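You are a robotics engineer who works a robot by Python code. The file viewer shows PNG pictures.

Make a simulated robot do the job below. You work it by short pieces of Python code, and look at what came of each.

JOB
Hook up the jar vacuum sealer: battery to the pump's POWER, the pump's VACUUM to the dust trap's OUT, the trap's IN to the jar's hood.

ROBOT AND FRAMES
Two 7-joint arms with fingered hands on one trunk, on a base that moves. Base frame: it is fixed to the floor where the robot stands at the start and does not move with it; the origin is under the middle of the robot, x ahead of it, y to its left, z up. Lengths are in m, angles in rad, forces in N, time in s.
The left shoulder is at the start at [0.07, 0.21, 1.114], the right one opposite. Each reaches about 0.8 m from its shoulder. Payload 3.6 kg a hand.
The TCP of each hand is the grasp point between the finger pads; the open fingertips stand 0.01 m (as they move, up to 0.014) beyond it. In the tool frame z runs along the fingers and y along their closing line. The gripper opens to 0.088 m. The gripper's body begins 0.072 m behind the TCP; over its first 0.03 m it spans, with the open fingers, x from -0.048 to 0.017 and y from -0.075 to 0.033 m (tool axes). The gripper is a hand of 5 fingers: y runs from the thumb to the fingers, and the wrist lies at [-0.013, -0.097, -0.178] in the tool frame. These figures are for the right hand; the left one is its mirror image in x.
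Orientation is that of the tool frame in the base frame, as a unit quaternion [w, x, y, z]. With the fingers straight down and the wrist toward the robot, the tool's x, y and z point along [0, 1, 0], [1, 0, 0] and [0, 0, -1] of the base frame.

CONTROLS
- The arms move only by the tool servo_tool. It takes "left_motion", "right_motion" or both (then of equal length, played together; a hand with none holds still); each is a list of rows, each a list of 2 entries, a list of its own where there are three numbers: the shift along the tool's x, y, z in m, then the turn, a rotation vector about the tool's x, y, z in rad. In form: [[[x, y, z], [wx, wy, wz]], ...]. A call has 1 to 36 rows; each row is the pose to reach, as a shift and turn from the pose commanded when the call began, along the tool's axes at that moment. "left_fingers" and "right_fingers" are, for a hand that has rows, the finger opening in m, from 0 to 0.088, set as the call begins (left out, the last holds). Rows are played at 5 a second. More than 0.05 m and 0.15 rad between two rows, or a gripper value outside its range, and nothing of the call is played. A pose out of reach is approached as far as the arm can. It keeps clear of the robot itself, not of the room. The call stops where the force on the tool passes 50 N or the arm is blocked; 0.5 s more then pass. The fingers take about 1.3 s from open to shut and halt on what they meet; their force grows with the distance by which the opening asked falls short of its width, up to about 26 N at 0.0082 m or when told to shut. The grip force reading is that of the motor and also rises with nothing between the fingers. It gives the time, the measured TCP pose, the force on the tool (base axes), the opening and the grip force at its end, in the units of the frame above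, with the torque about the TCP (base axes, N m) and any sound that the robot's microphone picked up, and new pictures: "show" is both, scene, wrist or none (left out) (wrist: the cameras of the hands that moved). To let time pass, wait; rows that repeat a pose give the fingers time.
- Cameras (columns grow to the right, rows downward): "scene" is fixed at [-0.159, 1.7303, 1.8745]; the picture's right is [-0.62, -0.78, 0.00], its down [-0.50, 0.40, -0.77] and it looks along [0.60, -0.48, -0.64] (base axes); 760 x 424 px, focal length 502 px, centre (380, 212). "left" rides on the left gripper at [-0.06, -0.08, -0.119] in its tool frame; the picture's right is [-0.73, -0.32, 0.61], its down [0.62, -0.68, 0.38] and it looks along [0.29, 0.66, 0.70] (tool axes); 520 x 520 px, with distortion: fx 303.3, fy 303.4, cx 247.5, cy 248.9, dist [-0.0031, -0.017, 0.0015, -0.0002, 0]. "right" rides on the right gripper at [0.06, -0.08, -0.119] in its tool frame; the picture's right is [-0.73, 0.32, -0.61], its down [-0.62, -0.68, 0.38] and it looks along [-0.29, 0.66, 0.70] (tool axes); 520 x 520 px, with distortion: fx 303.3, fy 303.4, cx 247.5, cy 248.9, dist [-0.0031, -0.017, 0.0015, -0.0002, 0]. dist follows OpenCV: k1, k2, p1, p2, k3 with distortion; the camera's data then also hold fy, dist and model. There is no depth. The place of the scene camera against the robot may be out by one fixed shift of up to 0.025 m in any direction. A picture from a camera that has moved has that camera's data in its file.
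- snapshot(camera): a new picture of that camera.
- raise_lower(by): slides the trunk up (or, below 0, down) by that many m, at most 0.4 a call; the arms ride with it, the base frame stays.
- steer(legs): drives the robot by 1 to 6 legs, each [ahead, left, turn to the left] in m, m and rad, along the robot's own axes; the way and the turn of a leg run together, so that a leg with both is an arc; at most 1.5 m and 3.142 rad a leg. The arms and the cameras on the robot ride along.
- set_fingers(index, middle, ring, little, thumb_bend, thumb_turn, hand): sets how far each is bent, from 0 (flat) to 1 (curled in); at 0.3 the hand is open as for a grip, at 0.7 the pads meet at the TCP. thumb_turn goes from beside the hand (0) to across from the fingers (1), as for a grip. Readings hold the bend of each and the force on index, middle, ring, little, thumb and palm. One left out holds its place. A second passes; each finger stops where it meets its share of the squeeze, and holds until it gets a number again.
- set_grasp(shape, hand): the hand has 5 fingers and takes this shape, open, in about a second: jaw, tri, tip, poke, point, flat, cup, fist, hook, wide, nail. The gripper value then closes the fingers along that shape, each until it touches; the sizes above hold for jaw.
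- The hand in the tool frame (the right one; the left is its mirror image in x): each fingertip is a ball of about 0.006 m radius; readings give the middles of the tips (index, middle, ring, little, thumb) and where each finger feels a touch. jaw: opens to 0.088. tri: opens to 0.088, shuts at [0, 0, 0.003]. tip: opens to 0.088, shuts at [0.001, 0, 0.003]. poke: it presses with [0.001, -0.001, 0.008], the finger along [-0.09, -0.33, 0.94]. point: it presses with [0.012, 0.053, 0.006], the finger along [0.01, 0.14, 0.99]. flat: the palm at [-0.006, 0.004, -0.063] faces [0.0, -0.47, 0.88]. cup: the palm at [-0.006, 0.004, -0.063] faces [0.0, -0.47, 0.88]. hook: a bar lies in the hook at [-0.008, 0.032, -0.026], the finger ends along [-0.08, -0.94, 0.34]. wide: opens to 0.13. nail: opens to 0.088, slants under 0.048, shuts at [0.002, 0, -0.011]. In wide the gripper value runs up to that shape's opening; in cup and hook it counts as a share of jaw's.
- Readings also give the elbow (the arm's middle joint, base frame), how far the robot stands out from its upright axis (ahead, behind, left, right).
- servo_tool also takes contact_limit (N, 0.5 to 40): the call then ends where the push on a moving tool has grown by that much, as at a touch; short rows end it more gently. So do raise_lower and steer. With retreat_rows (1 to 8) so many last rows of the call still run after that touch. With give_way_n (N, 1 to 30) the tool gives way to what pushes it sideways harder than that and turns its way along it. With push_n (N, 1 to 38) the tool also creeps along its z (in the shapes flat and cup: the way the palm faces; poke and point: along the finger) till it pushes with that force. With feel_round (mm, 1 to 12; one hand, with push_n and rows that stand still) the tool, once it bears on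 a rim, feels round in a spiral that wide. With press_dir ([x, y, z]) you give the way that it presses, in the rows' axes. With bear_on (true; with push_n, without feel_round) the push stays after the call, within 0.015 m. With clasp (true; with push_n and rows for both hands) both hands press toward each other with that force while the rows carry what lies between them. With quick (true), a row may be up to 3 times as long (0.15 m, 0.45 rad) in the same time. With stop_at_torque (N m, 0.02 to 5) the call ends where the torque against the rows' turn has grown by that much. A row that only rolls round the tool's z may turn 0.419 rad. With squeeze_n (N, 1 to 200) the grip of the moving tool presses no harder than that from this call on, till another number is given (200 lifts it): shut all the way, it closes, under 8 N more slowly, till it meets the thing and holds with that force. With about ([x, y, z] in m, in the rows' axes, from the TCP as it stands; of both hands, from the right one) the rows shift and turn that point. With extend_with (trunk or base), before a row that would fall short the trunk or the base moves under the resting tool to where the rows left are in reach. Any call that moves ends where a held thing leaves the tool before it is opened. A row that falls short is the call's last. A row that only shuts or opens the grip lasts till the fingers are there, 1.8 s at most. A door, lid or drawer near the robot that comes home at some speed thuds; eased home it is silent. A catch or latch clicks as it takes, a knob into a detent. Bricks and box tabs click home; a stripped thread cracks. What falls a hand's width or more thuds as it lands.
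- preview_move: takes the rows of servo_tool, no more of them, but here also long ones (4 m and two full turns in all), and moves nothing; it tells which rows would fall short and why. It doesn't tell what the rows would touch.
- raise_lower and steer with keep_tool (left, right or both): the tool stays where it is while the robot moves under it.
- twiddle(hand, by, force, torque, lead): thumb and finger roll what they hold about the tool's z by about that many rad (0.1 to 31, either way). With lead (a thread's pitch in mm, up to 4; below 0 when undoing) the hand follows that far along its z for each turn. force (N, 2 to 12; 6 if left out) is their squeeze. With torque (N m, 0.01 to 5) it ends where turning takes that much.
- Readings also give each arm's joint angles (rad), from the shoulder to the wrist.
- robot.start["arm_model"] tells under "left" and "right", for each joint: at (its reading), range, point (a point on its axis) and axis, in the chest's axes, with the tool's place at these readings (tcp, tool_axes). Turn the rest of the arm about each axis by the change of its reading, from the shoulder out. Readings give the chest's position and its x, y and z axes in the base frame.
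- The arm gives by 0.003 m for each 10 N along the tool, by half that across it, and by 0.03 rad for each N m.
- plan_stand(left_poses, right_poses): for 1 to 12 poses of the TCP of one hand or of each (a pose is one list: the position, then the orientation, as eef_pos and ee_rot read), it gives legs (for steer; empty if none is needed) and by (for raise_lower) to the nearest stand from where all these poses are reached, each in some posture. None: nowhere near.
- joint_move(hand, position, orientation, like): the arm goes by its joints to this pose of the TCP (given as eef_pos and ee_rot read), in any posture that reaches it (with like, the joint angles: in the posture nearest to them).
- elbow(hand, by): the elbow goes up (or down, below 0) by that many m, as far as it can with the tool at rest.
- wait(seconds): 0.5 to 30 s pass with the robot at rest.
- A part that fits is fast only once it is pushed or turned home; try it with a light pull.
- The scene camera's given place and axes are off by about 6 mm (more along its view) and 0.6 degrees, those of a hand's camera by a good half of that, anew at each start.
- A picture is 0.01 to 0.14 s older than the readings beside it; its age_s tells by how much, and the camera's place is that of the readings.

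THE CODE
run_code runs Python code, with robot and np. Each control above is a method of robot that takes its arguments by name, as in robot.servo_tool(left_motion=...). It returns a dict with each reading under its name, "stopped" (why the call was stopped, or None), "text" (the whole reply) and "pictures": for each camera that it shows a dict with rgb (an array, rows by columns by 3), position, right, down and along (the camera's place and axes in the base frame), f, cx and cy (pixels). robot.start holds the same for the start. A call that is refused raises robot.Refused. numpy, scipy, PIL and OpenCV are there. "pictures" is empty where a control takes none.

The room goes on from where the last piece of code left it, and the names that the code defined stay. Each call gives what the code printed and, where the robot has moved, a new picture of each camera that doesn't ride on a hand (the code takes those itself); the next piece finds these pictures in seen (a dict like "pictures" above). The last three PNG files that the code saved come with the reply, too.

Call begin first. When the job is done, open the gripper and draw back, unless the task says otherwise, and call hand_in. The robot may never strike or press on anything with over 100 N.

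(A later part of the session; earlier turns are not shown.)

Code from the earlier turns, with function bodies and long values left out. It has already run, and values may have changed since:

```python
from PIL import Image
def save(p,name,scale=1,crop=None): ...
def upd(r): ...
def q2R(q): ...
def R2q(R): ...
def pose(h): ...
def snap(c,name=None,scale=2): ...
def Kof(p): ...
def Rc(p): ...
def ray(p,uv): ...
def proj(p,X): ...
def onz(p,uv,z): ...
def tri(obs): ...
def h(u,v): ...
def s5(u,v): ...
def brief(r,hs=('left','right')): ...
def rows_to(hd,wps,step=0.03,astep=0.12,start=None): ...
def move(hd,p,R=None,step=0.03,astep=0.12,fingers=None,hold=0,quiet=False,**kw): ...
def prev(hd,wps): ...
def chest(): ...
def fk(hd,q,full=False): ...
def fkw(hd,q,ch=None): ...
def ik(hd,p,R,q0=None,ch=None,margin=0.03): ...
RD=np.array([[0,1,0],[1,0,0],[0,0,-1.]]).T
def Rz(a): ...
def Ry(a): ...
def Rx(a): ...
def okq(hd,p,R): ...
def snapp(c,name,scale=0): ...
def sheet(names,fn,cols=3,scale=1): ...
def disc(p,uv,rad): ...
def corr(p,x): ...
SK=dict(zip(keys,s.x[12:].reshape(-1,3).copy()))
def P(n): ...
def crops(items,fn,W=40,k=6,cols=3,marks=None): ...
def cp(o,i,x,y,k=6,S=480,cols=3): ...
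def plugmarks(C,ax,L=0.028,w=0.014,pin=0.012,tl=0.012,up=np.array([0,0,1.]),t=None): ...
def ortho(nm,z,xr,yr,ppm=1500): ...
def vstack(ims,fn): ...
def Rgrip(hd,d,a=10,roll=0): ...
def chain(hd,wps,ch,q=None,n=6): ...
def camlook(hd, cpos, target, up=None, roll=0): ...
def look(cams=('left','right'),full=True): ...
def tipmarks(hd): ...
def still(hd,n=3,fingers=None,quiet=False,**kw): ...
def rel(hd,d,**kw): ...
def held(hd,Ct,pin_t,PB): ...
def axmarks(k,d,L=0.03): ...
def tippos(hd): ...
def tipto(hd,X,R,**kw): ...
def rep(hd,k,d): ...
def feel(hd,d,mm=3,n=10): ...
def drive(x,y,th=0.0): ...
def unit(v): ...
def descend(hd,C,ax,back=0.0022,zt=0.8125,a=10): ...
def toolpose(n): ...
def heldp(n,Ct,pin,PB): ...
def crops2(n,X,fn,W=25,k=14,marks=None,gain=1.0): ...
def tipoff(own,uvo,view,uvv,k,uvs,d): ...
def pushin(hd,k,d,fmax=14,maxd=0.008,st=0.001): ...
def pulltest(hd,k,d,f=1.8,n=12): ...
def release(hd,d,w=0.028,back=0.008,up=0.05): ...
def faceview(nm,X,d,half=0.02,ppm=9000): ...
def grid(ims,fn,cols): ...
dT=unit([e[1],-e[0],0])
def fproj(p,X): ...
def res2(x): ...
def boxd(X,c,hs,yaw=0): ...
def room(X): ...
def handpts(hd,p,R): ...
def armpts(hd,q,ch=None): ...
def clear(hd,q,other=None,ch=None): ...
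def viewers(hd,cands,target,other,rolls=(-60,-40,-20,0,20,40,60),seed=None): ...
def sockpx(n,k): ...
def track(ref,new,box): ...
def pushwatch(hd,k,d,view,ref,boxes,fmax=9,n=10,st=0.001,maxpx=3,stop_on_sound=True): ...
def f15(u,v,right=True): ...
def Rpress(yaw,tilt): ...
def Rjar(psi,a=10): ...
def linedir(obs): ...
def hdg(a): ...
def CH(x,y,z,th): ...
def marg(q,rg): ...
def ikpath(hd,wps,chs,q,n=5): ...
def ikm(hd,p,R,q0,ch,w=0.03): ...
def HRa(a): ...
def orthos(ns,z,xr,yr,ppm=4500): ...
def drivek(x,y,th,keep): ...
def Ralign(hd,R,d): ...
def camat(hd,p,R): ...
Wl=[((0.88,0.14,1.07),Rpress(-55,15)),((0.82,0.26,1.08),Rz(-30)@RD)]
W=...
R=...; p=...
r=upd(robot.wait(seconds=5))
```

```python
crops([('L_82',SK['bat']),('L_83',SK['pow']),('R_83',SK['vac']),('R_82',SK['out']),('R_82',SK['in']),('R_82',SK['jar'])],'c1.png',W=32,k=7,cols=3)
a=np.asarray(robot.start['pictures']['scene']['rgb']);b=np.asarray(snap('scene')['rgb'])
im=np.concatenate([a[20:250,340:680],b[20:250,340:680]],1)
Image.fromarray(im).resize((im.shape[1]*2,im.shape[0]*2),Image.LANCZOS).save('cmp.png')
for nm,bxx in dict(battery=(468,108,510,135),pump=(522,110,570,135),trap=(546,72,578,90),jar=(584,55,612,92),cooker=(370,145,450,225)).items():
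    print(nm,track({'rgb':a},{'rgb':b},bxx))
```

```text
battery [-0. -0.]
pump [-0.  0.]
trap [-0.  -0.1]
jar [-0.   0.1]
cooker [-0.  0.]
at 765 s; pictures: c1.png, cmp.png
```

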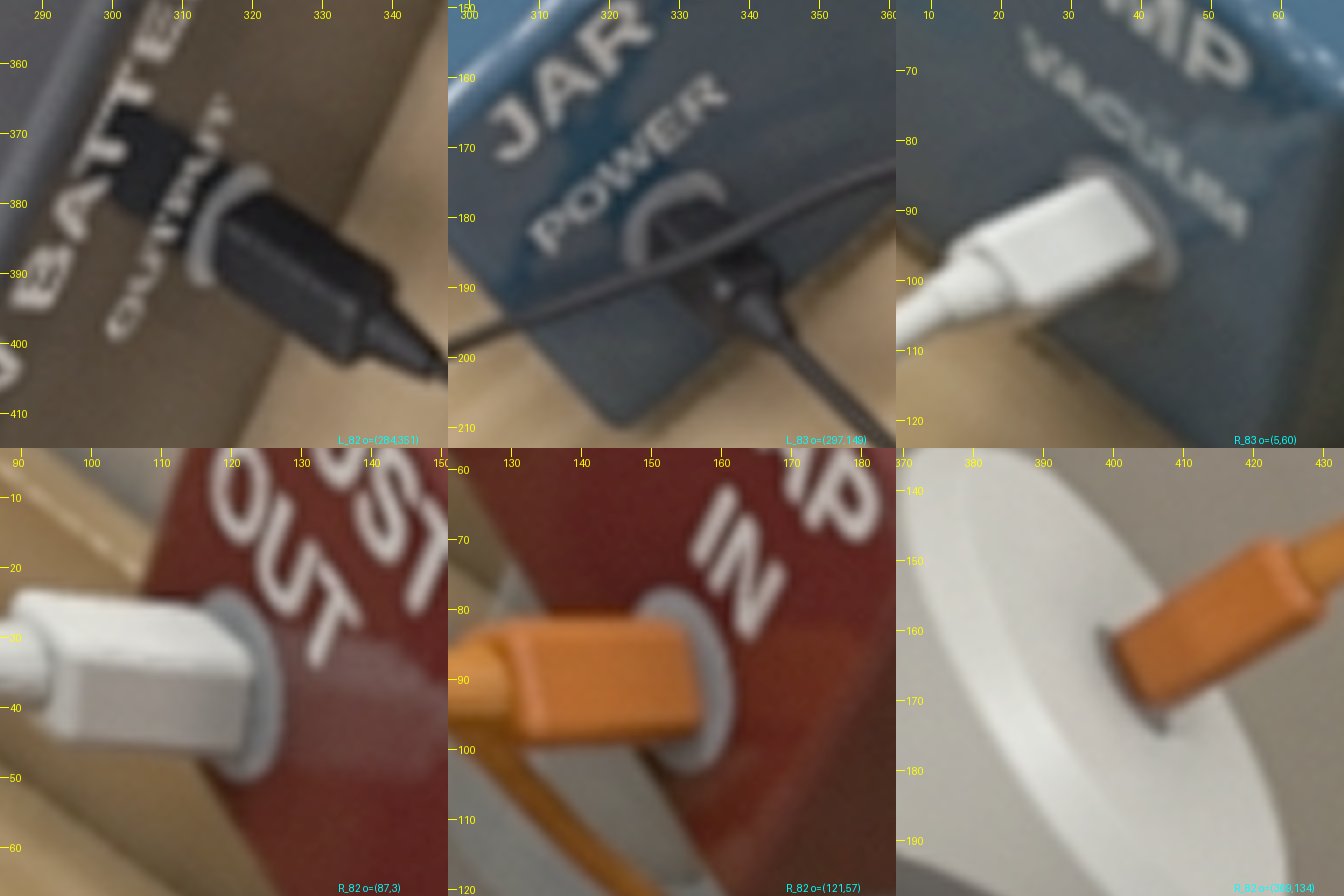

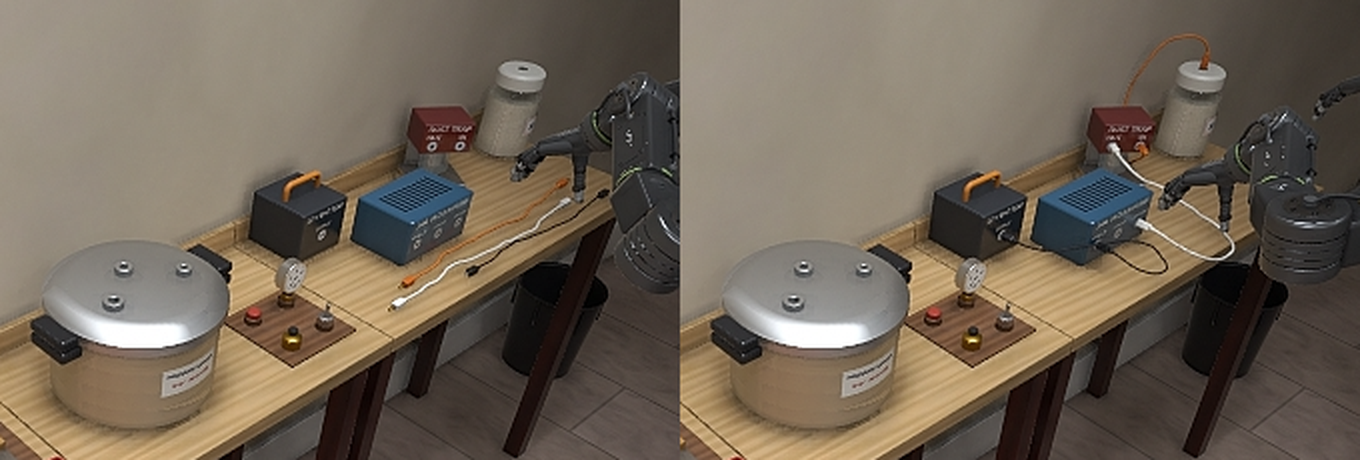

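Request:
hand_in()

```text
Handed in.
```

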